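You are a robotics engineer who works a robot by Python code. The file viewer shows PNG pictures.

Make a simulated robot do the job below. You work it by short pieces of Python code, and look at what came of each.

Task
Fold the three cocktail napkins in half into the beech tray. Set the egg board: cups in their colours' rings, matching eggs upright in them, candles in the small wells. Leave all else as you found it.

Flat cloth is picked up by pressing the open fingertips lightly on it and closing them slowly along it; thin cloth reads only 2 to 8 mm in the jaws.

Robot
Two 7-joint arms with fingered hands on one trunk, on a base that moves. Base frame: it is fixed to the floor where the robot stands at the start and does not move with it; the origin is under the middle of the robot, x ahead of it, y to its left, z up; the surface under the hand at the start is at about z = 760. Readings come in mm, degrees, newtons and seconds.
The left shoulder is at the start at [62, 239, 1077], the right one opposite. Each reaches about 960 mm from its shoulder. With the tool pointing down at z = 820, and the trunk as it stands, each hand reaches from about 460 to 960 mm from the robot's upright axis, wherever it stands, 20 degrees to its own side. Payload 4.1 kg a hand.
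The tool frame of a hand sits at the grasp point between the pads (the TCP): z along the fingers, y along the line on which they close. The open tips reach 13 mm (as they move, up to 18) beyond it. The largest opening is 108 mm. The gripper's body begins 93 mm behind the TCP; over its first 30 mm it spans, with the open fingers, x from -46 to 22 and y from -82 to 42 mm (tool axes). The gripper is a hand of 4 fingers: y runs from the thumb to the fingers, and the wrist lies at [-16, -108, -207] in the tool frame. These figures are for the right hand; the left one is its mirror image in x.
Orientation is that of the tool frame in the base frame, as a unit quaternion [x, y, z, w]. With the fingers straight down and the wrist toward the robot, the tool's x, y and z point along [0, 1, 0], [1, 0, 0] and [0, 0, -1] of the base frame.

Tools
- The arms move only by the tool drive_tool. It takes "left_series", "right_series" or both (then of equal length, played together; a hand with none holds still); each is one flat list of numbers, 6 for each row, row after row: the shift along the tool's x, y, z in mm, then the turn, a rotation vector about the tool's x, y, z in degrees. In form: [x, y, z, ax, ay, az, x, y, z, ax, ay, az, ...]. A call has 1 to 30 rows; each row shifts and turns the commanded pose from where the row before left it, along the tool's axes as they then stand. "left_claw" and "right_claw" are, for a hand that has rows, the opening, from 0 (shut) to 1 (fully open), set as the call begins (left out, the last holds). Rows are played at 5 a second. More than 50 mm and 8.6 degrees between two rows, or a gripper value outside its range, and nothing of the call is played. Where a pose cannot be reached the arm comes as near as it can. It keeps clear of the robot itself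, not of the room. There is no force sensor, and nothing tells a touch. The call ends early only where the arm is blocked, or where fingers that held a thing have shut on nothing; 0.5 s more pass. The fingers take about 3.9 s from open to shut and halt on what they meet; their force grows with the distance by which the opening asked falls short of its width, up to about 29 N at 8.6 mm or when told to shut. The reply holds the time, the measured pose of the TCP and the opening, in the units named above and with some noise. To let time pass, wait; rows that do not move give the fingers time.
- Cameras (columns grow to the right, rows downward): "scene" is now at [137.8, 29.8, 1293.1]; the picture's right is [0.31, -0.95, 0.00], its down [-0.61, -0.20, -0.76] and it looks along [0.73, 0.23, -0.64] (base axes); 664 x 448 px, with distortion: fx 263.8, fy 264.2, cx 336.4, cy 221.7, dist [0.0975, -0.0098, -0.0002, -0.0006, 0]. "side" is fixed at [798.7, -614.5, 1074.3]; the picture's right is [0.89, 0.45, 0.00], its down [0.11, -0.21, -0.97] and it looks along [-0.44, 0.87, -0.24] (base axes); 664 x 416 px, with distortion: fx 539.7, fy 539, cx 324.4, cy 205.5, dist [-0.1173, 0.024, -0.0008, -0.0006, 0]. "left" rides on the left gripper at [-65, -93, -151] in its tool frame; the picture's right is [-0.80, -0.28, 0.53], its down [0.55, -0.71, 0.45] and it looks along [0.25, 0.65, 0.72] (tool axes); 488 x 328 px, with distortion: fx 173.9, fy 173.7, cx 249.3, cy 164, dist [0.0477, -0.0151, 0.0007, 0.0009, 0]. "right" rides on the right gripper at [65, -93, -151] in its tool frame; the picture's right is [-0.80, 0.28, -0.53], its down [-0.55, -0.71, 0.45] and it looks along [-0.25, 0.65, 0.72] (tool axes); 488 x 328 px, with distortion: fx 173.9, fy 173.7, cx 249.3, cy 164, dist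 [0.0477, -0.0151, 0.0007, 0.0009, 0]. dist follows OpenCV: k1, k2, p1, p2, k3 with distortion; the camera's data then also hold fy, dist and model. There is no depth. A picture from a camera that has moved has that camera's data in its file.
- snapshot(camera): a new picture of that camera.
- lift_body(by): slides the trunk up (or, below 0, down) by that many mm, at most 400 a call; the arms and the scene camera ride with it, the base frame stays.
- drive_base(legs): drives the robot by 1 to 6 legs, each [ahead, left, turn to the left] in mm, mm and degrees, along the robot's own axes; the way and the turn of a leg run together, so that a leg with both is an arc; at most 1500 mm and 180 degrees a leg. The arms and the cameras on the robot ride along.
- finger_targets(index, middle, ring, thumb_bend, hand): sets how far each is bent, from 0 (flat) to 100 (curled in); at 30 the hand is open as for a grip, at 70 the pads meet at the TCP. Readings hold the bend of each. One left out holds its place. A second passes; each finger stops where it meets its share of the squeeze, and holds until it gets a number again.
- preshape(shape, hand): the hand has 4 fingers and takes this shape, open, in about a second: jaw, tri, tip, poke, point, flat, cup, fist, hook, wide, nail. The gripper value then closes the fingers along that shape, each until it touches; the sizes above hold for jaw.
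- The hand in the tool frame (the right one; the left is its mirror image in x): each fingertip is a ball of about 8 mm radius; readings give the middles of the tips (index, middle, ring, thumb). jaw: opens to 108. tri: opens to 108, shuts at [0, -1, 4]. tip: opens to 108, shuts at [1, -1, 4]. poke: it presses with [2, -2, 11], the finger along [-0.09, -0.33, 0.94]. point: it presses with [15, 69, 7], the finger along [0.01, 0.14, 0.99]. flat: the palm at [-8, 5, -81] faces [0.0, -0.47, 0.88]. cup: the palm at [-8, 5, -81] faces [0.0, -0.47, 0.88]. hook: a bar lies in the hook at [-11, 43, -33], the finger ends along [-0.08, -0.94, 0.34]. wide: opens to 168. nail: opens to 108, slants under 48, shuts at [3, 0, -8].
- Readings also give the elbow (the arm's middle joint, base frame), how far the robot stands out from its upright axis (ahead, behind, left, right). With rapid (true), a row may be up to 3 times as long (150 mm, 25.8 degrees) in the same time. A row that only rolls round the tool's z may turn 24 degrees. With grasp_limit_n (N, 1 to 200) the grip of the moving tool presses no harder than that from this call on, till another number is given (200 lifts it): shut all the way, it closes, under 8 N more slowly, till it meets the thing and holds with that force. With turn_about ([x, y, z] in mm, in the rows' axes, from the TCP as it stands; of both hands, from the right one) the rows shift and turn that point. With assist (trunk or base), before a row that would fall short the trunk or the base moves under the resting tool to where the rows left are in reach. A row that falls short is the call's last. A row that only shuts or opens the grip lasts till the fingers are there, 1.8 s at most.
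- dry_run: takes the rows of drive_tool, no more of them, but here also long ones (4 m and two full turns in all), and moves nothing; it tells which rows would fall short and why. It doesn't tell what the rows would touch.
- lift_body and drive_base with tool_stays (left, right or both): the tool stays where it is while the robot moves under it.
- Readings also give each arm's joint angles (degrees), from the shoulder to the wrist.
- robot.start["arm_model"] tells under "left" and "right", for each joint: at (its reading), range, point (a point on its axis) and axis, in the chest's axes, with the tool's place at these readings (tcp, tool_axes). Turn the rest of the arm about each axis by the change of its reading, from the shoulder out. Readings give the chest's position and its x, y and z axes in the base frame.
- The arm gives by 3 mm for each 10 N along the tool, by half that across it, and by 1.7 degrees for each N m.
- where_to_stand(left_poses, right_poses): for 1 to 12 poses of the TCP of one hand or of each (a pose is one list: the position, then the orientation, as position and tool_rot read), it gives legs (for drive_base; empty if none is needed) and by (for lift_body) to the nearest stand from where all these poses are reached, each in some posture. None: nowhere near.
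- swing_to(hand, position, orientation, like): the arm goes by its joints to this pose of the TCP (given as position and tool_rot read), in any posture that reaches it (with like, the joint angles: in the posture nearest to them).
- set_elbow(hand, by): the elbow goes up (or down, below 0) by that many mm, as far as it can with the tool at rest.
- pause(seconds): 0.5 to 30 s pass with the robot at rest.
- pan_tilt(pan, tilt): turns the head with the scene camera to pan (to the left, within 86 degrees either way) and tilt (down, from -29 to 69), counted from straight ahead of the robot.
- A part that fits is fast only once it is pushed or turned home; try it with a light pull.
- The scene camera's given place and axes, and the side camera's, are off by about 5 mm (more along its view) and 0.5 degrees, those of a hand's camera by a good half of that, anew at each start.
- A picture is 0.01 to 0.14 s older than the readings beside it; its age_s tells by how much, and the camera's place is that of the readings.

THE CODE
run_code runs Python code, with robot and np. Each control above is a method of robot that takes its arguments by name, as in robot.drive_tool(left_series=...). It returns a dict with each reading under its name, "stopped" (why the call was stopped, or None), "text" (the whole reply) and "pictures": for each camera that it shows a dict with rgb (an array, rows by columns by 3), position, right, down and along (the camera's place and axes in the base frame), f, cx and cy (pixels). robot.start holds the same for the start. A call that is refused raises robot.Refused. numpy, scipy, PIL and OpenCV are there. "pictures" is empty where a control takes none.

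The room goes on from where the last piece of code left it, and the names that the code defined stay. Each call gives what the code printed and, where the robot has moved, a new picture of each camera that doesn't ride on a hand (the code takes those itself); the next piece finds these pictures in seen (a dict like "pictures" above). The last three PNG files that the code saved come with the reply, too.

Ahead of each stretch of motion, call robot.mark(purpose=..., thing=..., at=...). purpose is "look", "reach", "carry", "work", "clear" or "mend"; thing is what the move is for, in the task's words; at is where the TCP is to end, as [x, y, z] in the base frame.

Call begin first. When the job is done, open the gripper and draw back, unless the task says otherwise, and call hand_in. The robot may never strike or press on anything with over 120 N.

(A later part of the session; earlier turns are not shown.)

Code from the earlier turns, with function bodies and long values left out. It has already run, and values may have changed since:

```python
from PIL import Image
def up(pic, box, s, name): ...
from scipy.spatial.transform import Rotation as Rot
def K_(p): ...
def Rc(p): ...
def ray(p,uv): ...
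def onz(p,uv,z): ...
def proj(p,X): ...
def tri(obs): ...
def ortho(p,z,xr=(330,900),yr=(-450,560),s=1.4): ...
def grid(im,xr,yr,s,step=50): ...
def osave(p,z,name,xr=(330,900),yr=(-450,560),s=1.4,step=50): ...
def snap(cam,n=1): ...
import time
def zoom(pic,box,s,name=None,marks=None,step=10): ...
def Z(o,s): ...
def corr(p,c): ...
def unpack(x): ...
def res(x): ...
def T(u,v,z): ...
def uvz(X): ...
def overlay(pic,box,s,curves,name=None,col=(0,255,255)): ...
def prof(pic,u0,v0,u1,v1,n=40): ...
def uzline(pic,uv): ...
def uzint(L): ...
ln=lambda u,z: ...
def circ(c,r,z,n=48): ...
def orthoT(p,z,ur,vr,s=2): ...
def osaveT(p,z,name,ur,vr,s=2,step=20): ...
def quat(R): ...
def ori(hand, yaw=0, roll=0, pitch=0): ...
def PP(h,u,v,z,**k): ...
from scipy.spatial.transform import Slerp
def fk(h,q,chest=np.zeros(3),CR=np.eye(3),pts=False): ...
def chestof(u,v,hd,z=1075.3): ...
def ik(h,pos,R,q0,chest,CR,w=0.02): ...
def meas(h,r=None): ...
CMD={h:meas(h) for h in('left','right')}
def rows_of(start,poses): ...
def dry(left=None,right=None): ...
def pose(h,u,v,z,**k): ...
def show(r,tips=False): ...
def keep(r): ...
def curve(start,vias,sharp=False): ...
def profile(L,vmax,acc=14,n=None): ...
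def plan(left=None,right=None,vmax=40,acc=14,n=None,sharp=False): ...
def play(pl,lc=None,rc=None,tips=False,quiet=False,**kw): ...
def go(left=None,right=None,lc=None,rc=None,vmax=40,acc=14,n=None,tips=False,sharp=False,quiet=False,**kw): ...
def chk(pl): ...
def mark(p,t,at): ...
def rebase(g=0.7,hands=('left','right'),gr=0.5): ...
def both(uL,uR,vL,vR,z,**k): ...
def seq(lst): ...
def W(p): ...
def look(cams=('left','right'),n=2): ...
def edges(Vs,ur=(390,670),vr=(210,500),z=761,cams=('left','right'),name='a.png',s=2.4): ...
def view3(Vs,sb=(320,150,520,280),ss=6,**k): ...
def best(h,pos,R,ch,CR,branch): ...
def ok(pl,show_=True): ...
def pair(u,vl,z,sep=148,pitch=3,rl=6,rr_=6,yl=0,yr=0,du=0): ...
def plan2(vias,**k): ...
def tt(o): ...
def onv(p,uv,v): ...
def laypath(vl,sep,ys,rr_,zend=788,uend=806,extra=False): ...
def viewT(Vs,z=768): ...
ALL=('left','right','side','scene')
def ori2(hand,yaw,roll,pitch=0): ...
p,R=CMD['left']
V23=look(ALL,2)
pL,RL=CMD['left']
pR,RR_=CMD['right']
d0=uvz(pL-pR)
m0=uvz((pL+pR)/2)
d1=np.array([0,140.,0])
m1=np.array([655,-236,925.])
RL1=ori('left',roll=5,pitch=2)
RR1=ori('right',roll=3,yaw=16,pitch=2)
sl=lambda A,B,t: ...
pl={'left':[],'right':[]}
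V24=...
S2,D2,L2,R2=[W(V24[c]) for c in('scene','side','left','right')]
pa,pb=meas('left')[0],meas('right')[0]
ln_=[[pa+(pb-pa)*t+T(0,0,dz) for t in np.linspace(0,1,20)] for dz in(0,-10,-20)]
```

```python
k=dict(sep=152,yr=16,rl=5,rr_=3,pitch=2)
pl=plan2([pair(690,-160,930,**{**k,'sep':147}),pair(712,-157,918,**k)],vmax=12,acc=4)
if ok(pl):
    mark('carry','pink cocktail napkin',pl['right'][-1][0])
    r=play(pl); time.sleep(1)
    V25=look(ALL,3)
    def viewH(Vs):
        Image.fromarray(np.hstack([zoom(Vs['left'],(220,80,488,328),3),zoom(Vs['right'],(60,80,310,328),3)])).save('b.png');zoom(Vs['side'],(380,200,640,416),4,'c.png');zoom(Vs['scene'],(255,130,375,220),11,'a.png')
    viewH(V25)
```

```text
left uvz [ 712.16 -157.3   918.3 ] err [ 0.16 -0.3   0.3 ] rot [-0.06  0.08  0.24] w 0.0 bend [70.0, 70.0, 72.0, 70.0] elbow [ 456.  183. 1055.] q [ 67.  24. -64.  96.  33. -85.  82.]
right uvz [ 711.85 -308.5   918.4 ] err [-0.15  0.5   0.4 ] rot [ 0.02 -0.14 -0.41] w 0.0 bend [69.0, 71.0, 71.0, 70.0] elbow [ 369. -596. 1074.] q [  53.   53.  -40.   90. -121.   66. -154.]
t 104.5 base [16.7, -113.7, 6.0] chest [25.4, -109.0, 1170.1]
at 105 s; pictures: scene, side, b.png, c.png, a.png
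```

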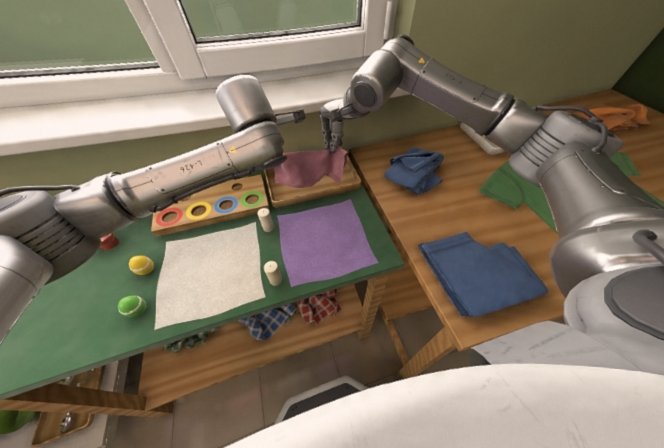

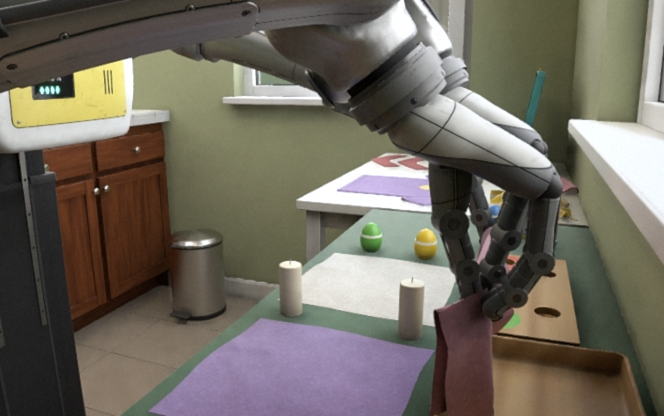

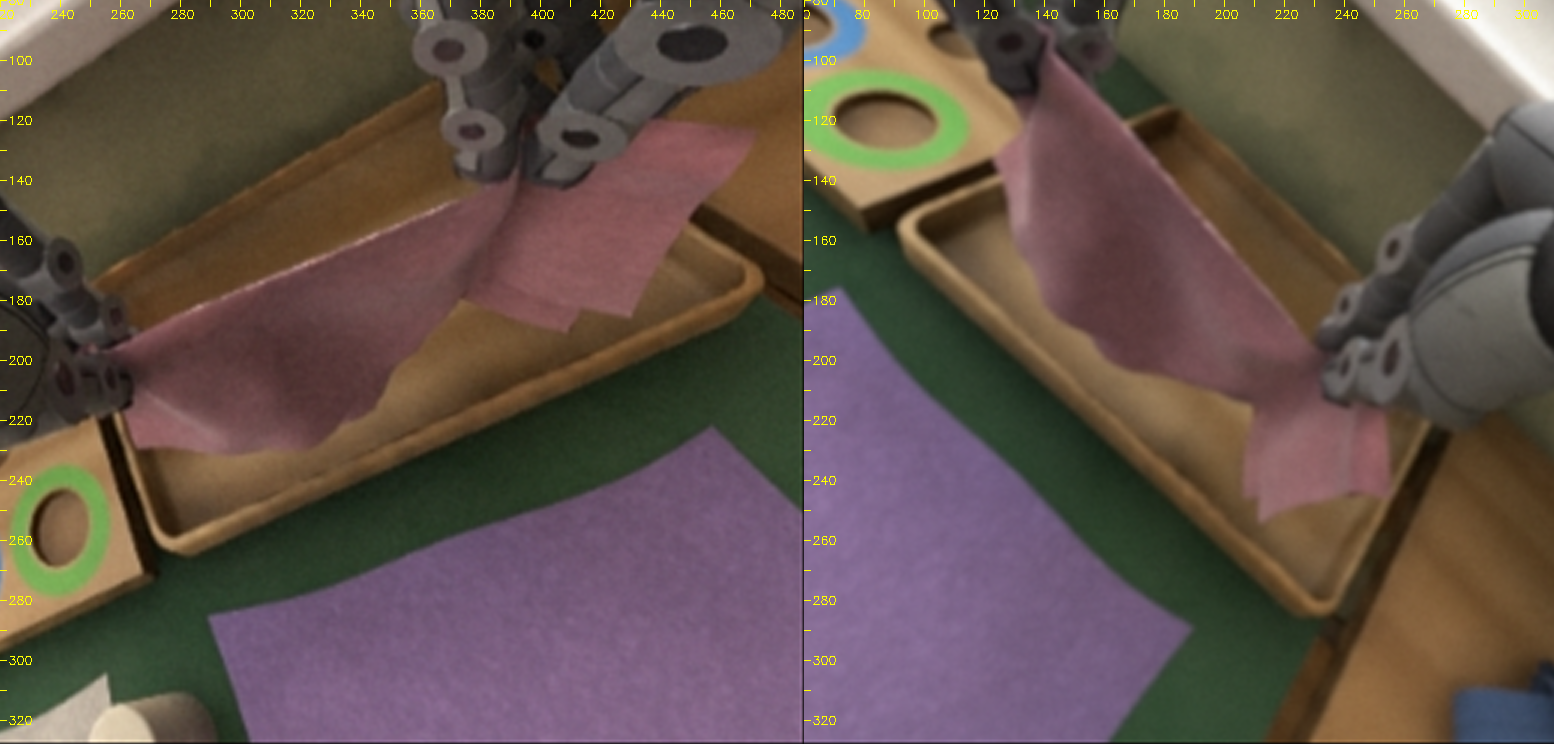

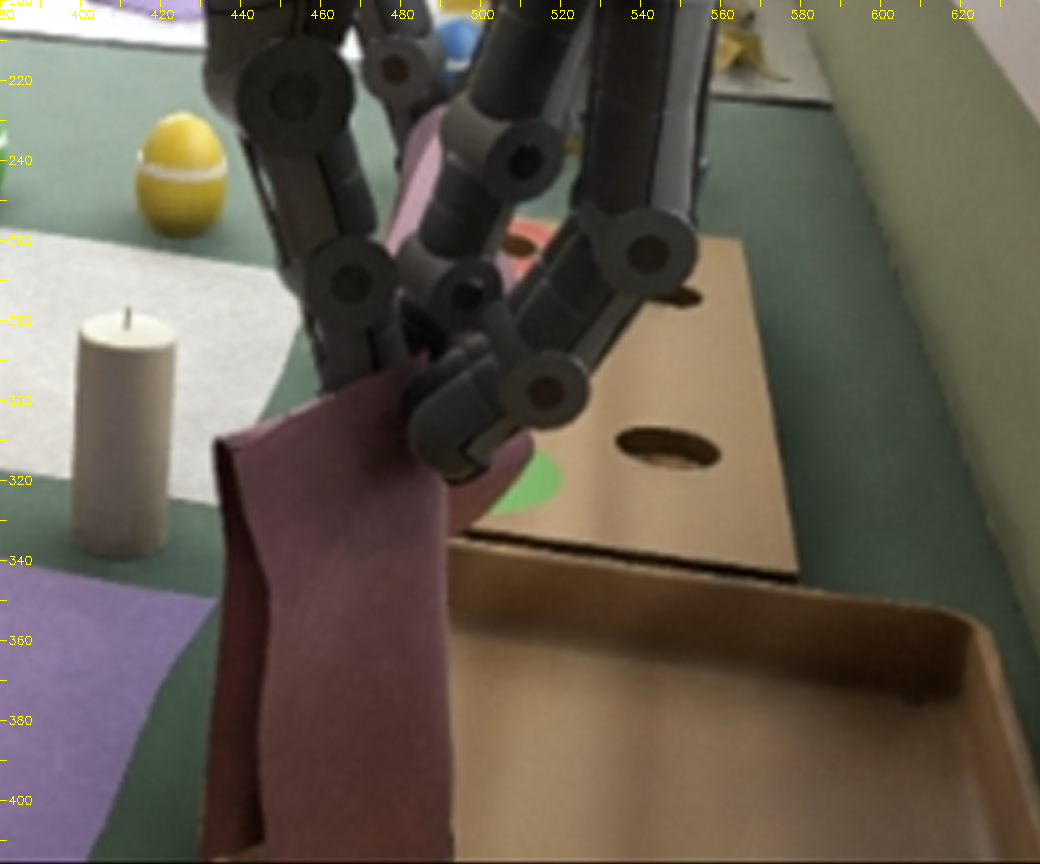

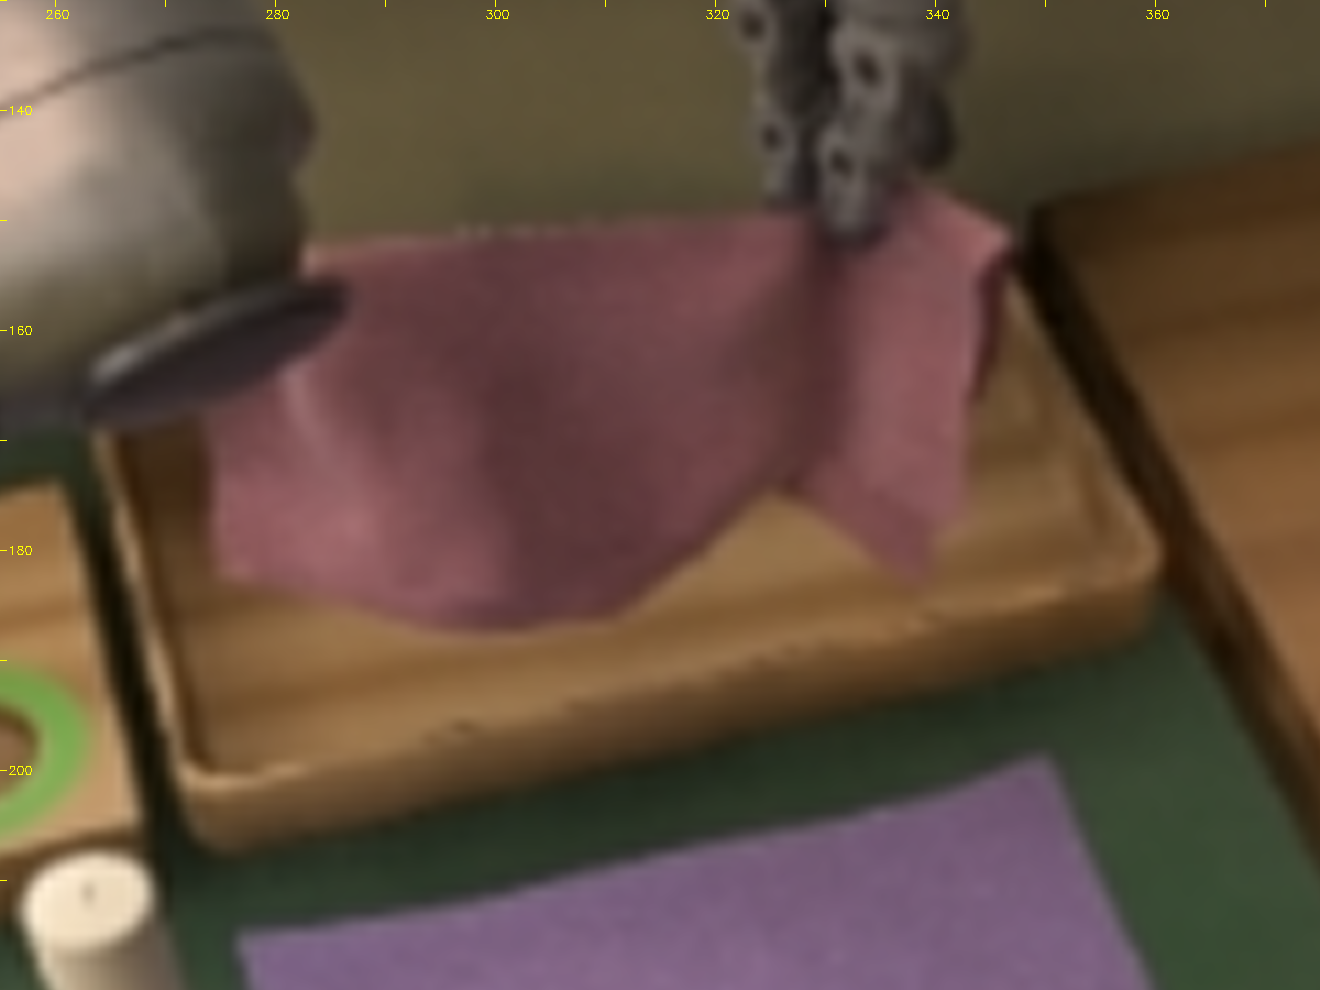

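```python
S2,D2,L2,R2=[W(V25[c]) for c in('scene','side','left','right')]
print('LL',tt([(S2,(275,182)),(L2,(265,229)),(R2,(123,133))]))
print('nearR',tt([(S2,(342,177)),(L2,(430,186)),(D2,(430,414)),(R2,(211,254))]))
print('farR',tt([(S2,(338.5,183.5)),(L2,(410,190.5)),(R2,(206,246))]))
print('apex',tt([(S2,(325,174.5)),(L2,(375,179))]))
print('mid',tt([(S2,(311.5,185.5)),(L2,(326,228)),(R2,(160,200))]))
zoom(V25['left'],(250,170,450,250),7,'a.png');zoom(V25['right'],(110,110,230,265),7,'b.png');
```

```text
LL (array([ 710. , -134.5,  837.6]), [[-0.4, -0.3], [0.5, 0.7], [0.6, 0.4]])
nearR (array([ 680.3, -328.9,  821.9]), [[0.8, 1.2], [0.0, -1.0], [0.4, -2.4], [0.6, -2.1]])
farR (array([ 691. , -321.2,  793. ]), [[0.6, -0.1], [-0.2, 0.6], [-0.3, -1.1]])
apex (array([ 710.6, -286.9,  824.7]), [[1.2, -0.7], [-3.0, 2.3]])
mid (array([ 685.5, -224. ,  815.8]), [[-3.3, 0.8], [12.1, -5.5], [-4.2, -3.3]])
at 105 s; pictures: a.png, b.png
```

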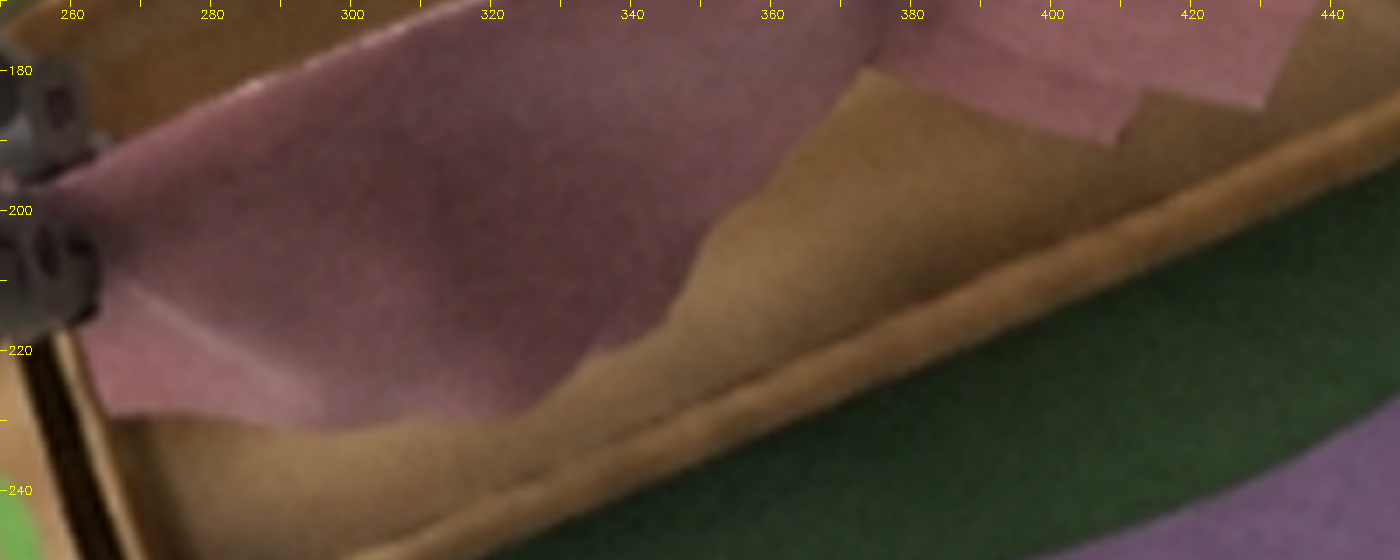

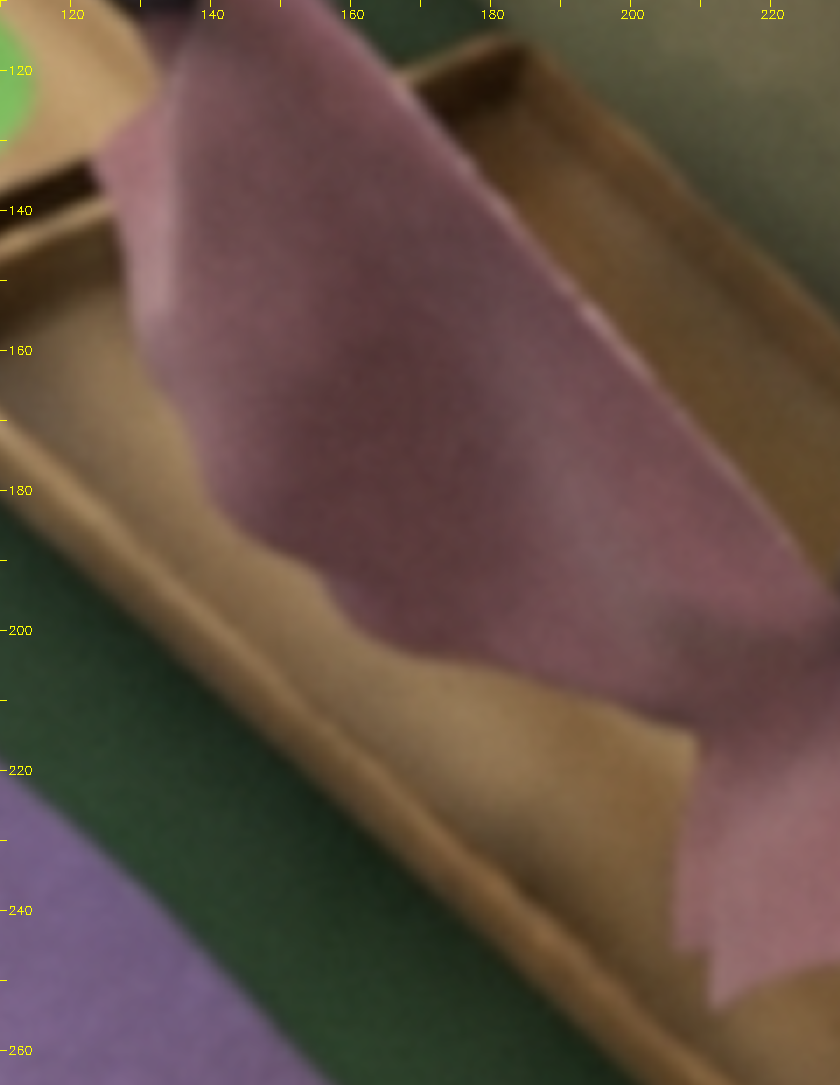

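```python
def pr2(uL,zL,uR,zR,vl=-155,sep=150.5,yr=16,rl=5,rr_=3,pitch=2):
    return pose('left',uL,vl,zL,roll=rl,pitch=pitch),pose('right',uR,vl-sep,zR,roll=rr_,pitch=pitch,yaw=yr)
pl=plan2([pr2(712,876,722,895),pr2(724,862,738,879),pr2(714,848,724,864)],vmax=8,acc=4)
print(len(pl['left']))
if ok(pl):
    mark('work','pink cocktail napkin',pl['right'][-1][0])
    r=play(pl)
    V26=look(ALL,3); viewH(V26)
```

```text
12
left uvz [ 714.24 -155.71  847.7 ] err [ 0.24 -0.71 -0.3 ] rot [-0.06  0.08  0.24] w 0.0 bend [70.0, 70.0, 72.0, 70.0] elbow [ 440.  182. 1020.] q [ 62.  22. -68.  92.  27. -79.  82.]
right uvz [ 724.17 -306.07  864.5 ] err [ 0.17 -0.57  0.5 ] rot [ 0.1  -0.21 -0.41] w 0.0 bend [69.0, 71.0, 71.0, 70.0] elbow [ 368. -585. 1050.] q [  51.   50.  -42.   86. -124.   60. -156.]
t 108.2 base [16.7, -113.7, 6.0] chest [25.4, -109.1, 1170.9]
at 108 s; pictures: scene, side, b.png, c.png, a.png
```

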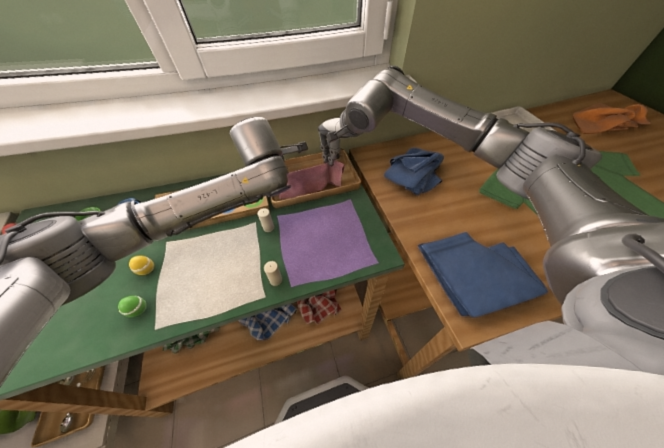

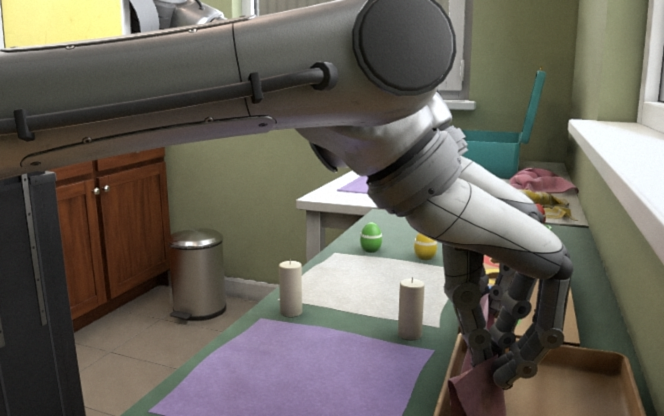

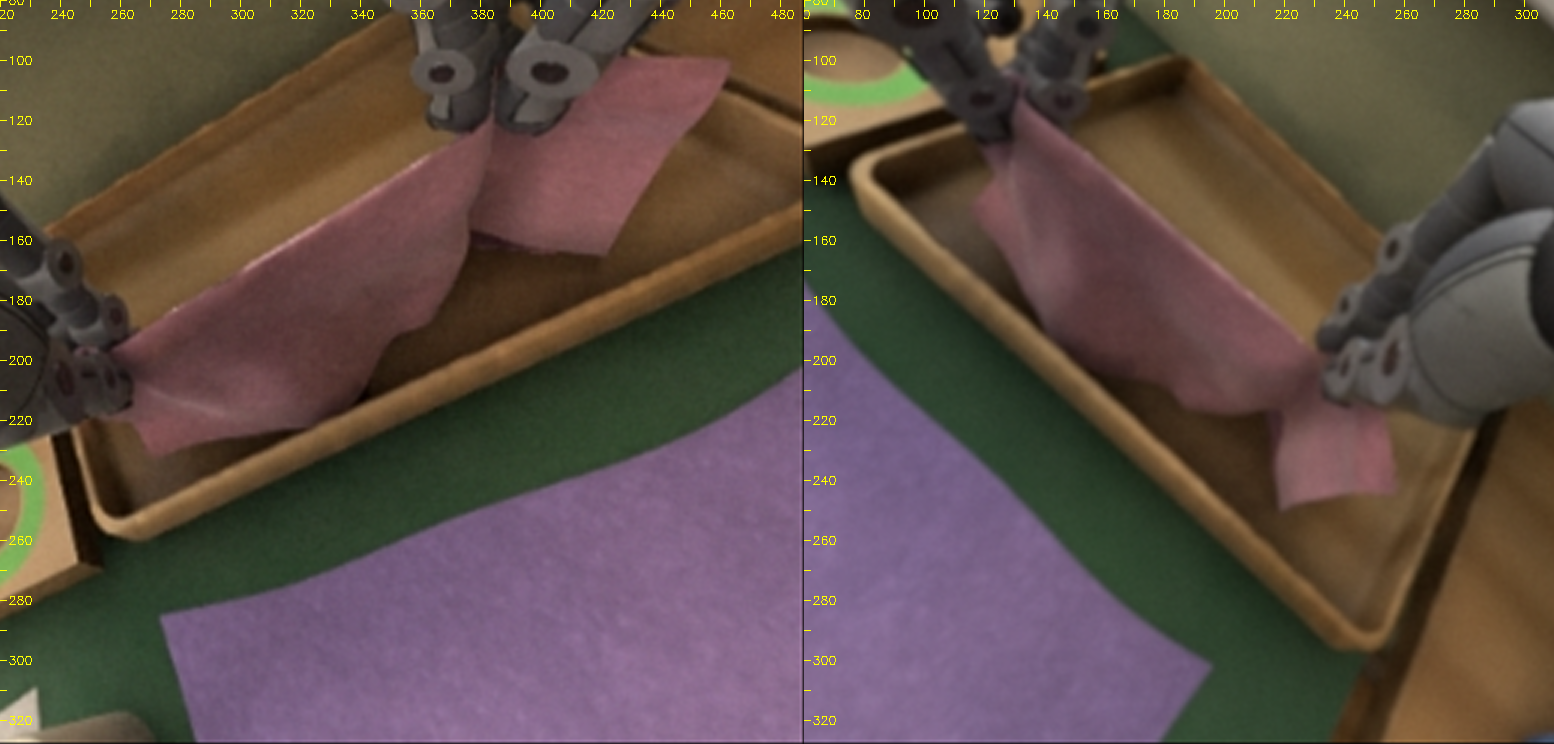

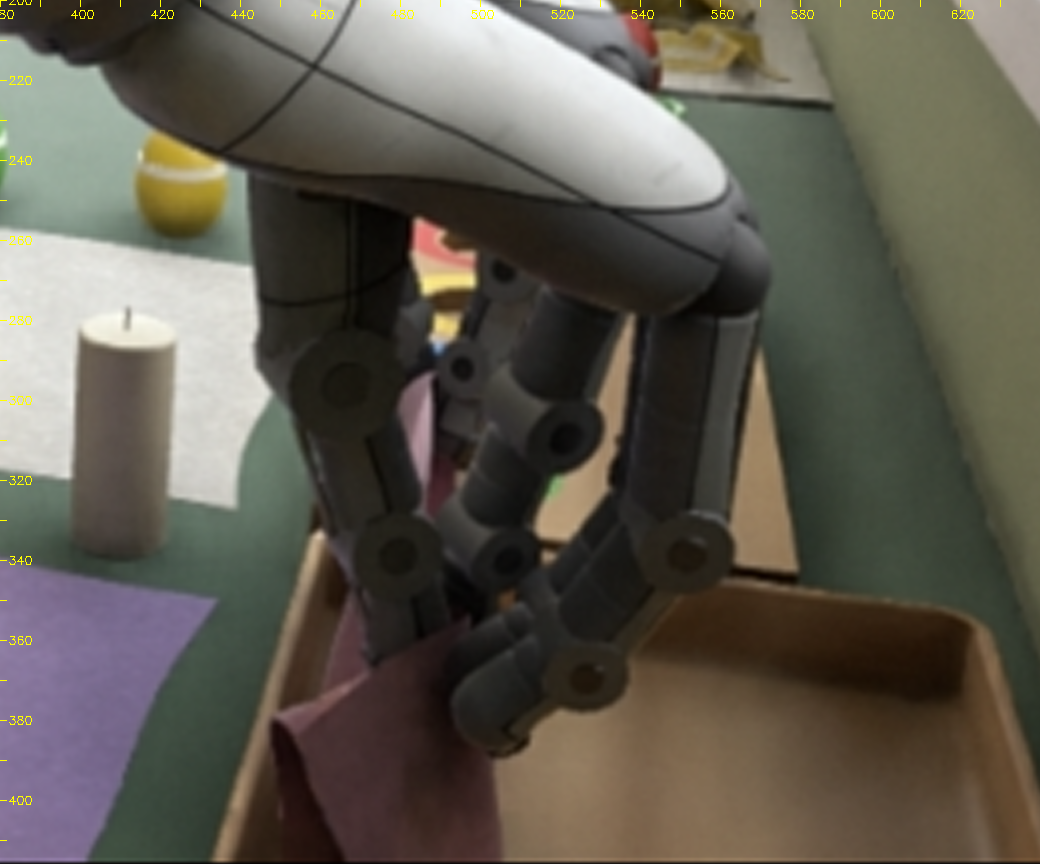

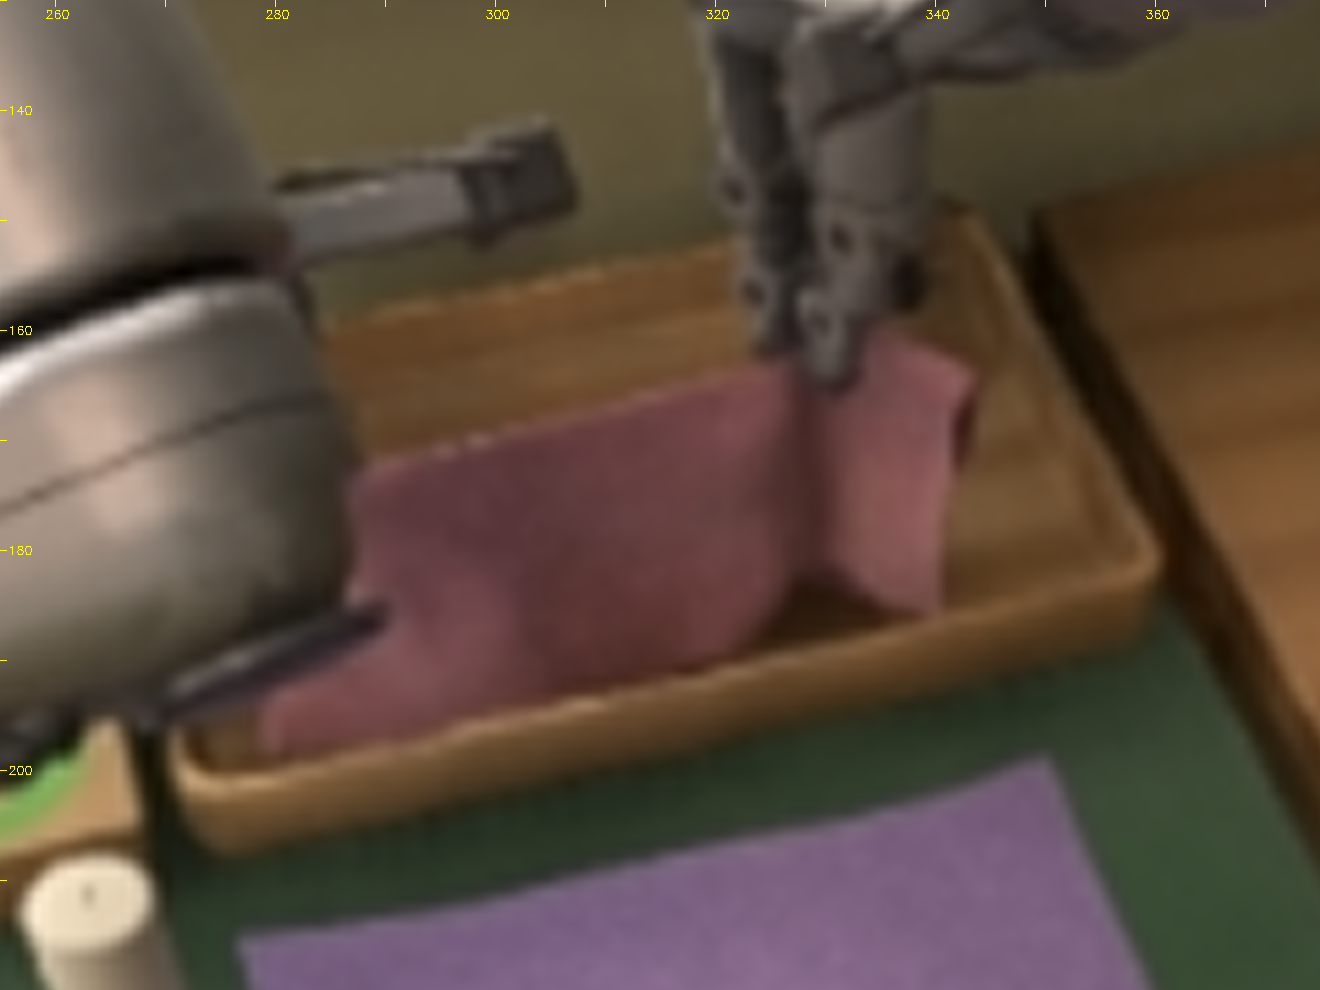

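```python
pl=plan2([pr2(742,840,756,854),pr2(768,818,784,828)],vmax=9,acc=4)
if ok(pl):
    mark('work','pink cocktail napkin',pl['right'][-1][0])
    r=play(pl)
    V27=look(ALL,3); viewH(V27)
    Image.fromarray(np.hstack([zoom(V27['left'],(220,80,488,328),3),zoom(V27['right'],(20,80,310,328),3)])).save('b.png')
```

```text
left uvz [ 768.02 -154.83  818.  ] err [0.02 0.17 0.  ] rot [0.03 0.16 0.24] w 0.0 bend [70.0, 70.0, 72.0, 70.0] elbow [ 446.  154. 1024.] q [ 64.  18. -69.  76.  29. -68.  78.]
right uvz [ 784.08 -305.33  828.5 ] err [0.08 0.17 0.5 ] rot [ 0.01 -0.14 -0.25] w 0.0 bend [69.0, 71.0, 71.0, 70.0] elbow [ 395. -541. 1037.] q [  53.   42.  -42.   68. -122.   54. -167.]
t 110.8 base [16.7, -113.7, 6.0] chest [25.8, -108.9, 1172.1]
at 111 s; pictures: scene, side, c.png, a.png, b.png
```

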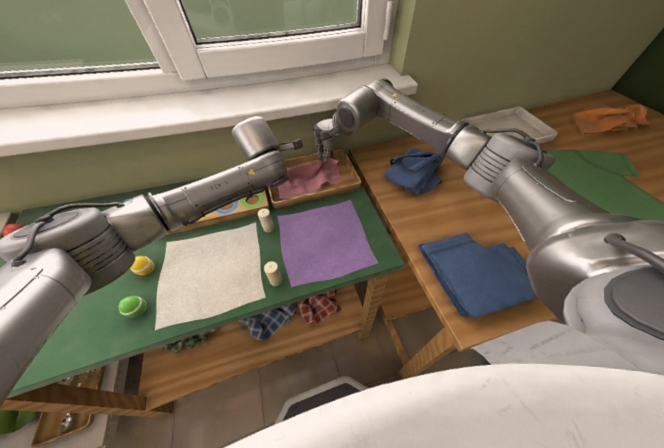

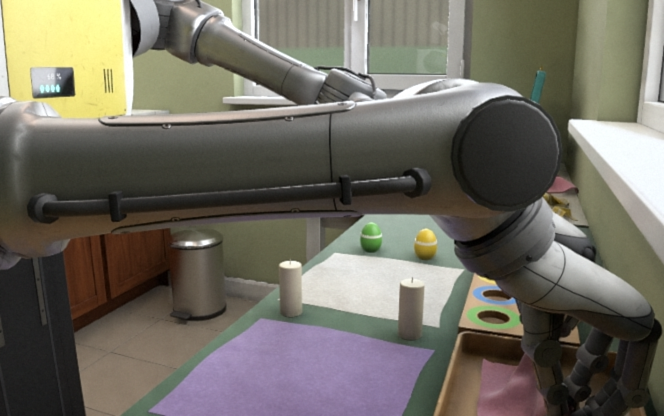

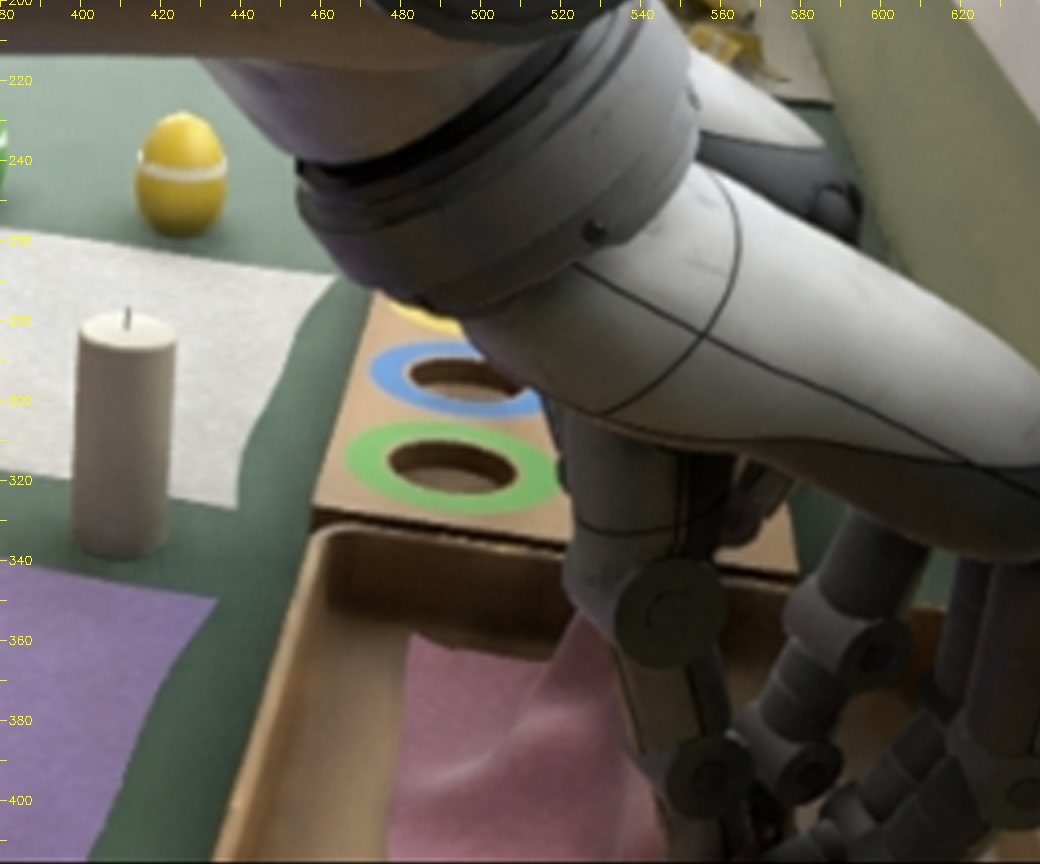

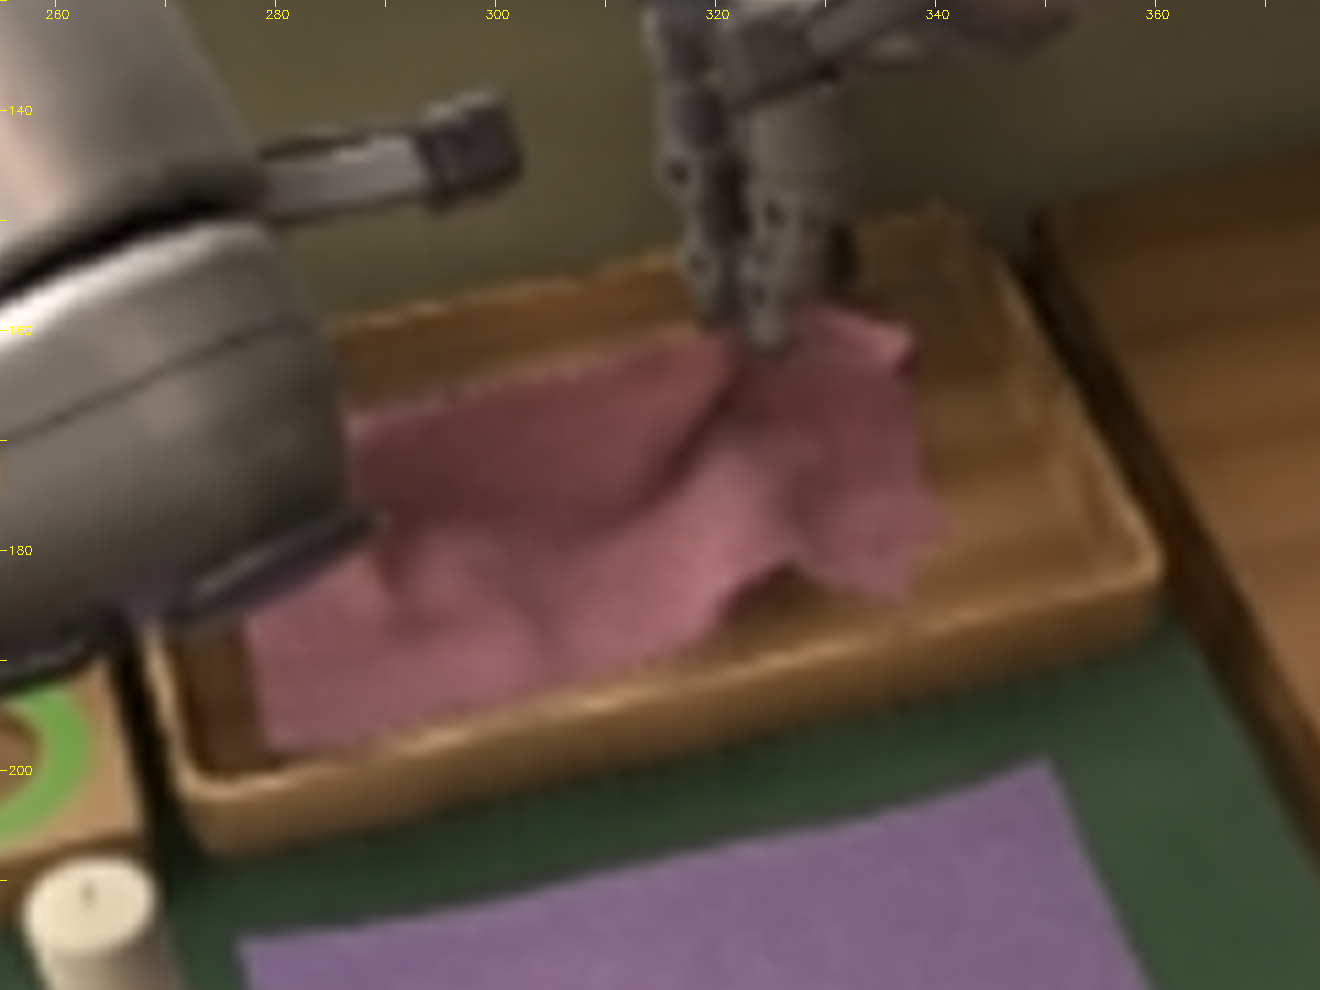

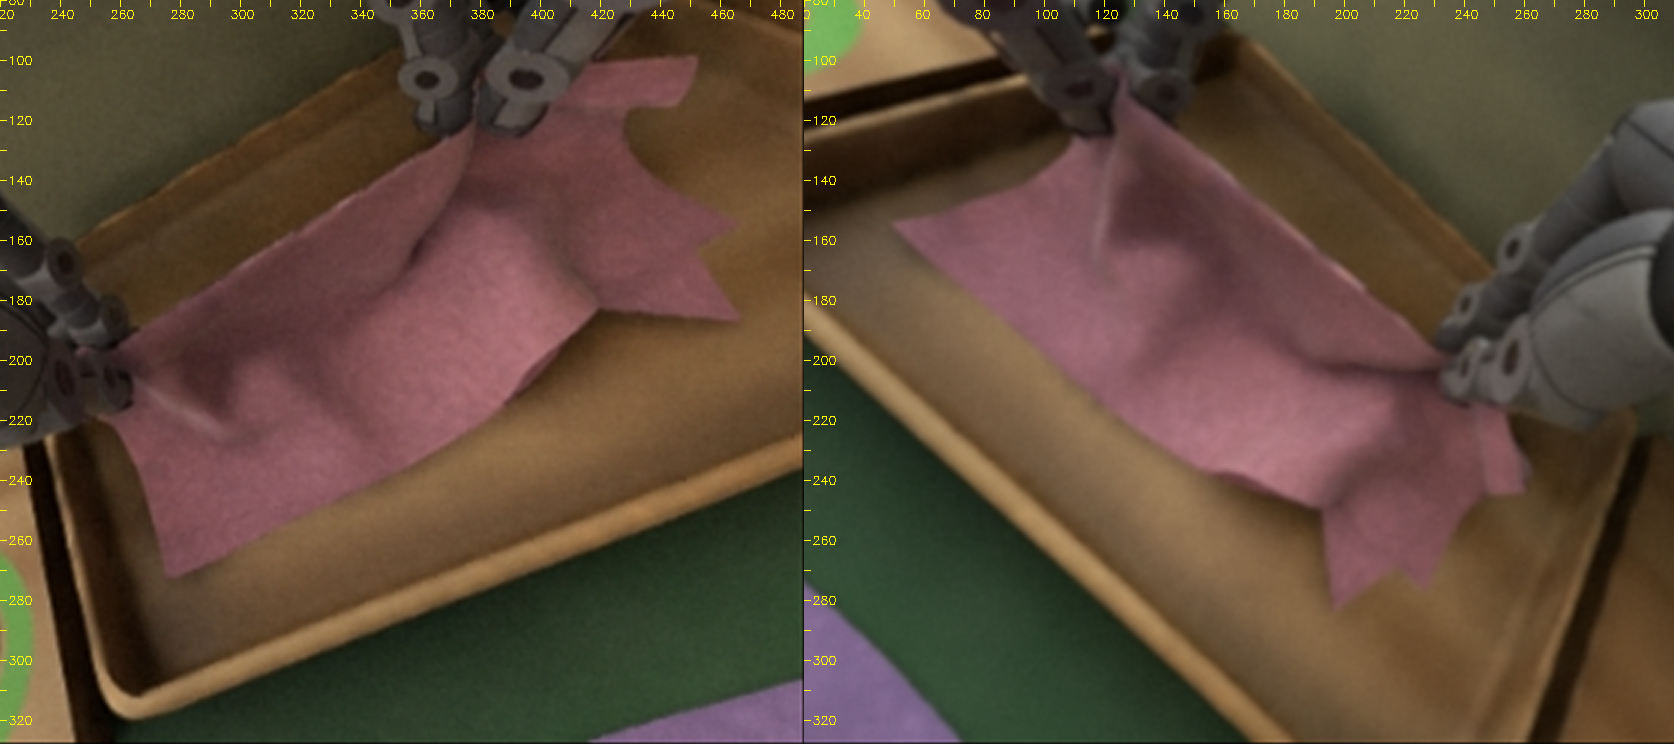

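```python
viewT(V27,767)
```

```text
at 111 s; pictures: b.png, c.png, a.png
```

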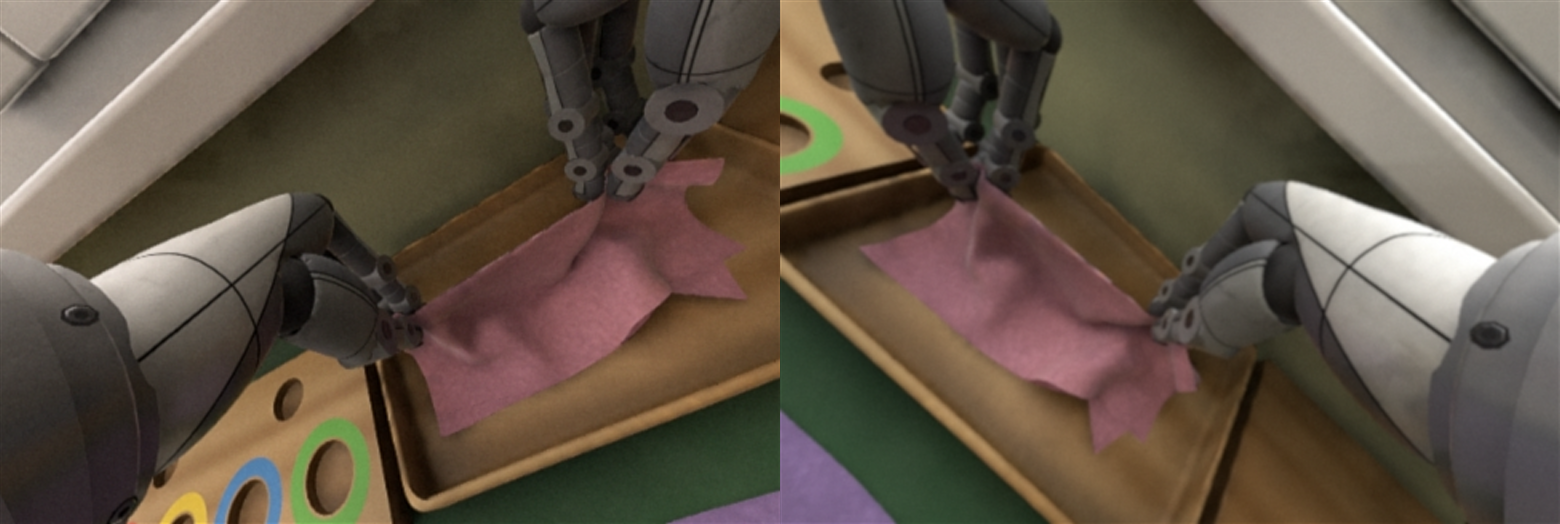

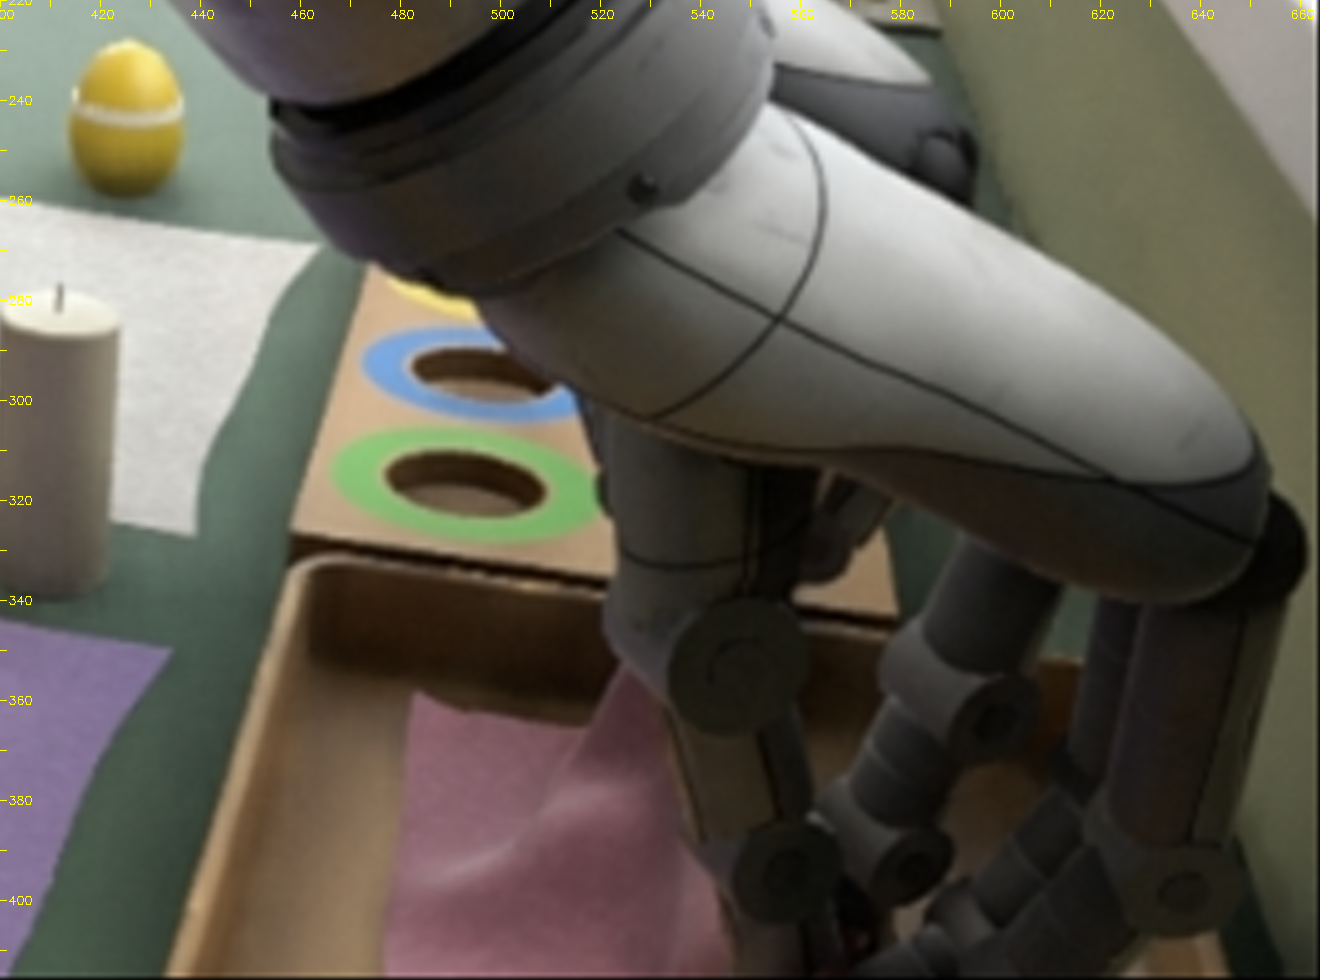

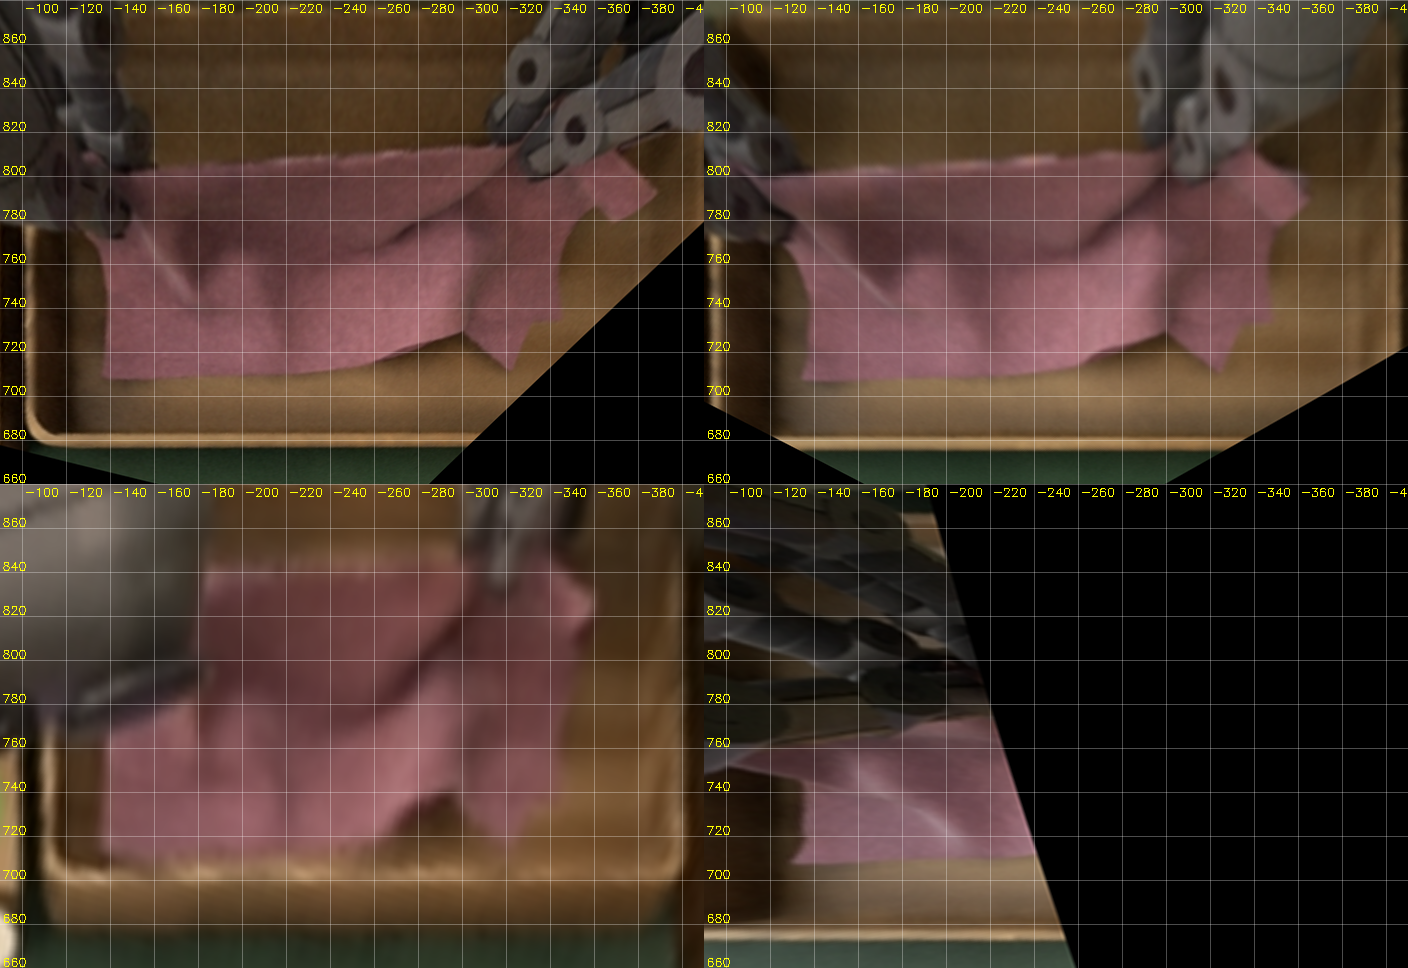

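```python
pl=plan2([pr2(784,800,800,806,yr=12),pr2(792,784,810,784,yr=8,rr_=5)],vmax=9,acc=4)
if ok(pl):
    mark('work','pink cocktail napkin',pl['right'][-1][0])
    r=play(pl)
    V28=look(ALL,3); viewT(V28,768);zoom(V28['scene'],(255,130,375,220),11,'c.png')
```

```text
left uvz [ 792.28 -155.57  784.3 ] err [ 0.28 -0.57  0.3 ] rot [-0.06  0.08  0.24] w 0.0 bend [70.0, 70.0, 72.0, 70.0] elbow [ 443.  129. 1016.] q [ 63.  15. -70.  66.  29. -61.  76.]
right uvz [ 810.15 -306.06  784.5 ] err [ 0.15 -0.56  0.5 ] rot [-0.01 -0.24 -0.26] w 0.0 bend [69.0, 71.0, 71.0, 70.0] elbow [ 404. -513. 1022.] q [  53.   37.  -43.   59. -127.   49. -161.]
t 112.9 base [16.7, -113.7, 6.0] chest [25.7, -108.9, 1172.1]
at 114 s; pictures: scene, side, b.png, a.png, c.png
```

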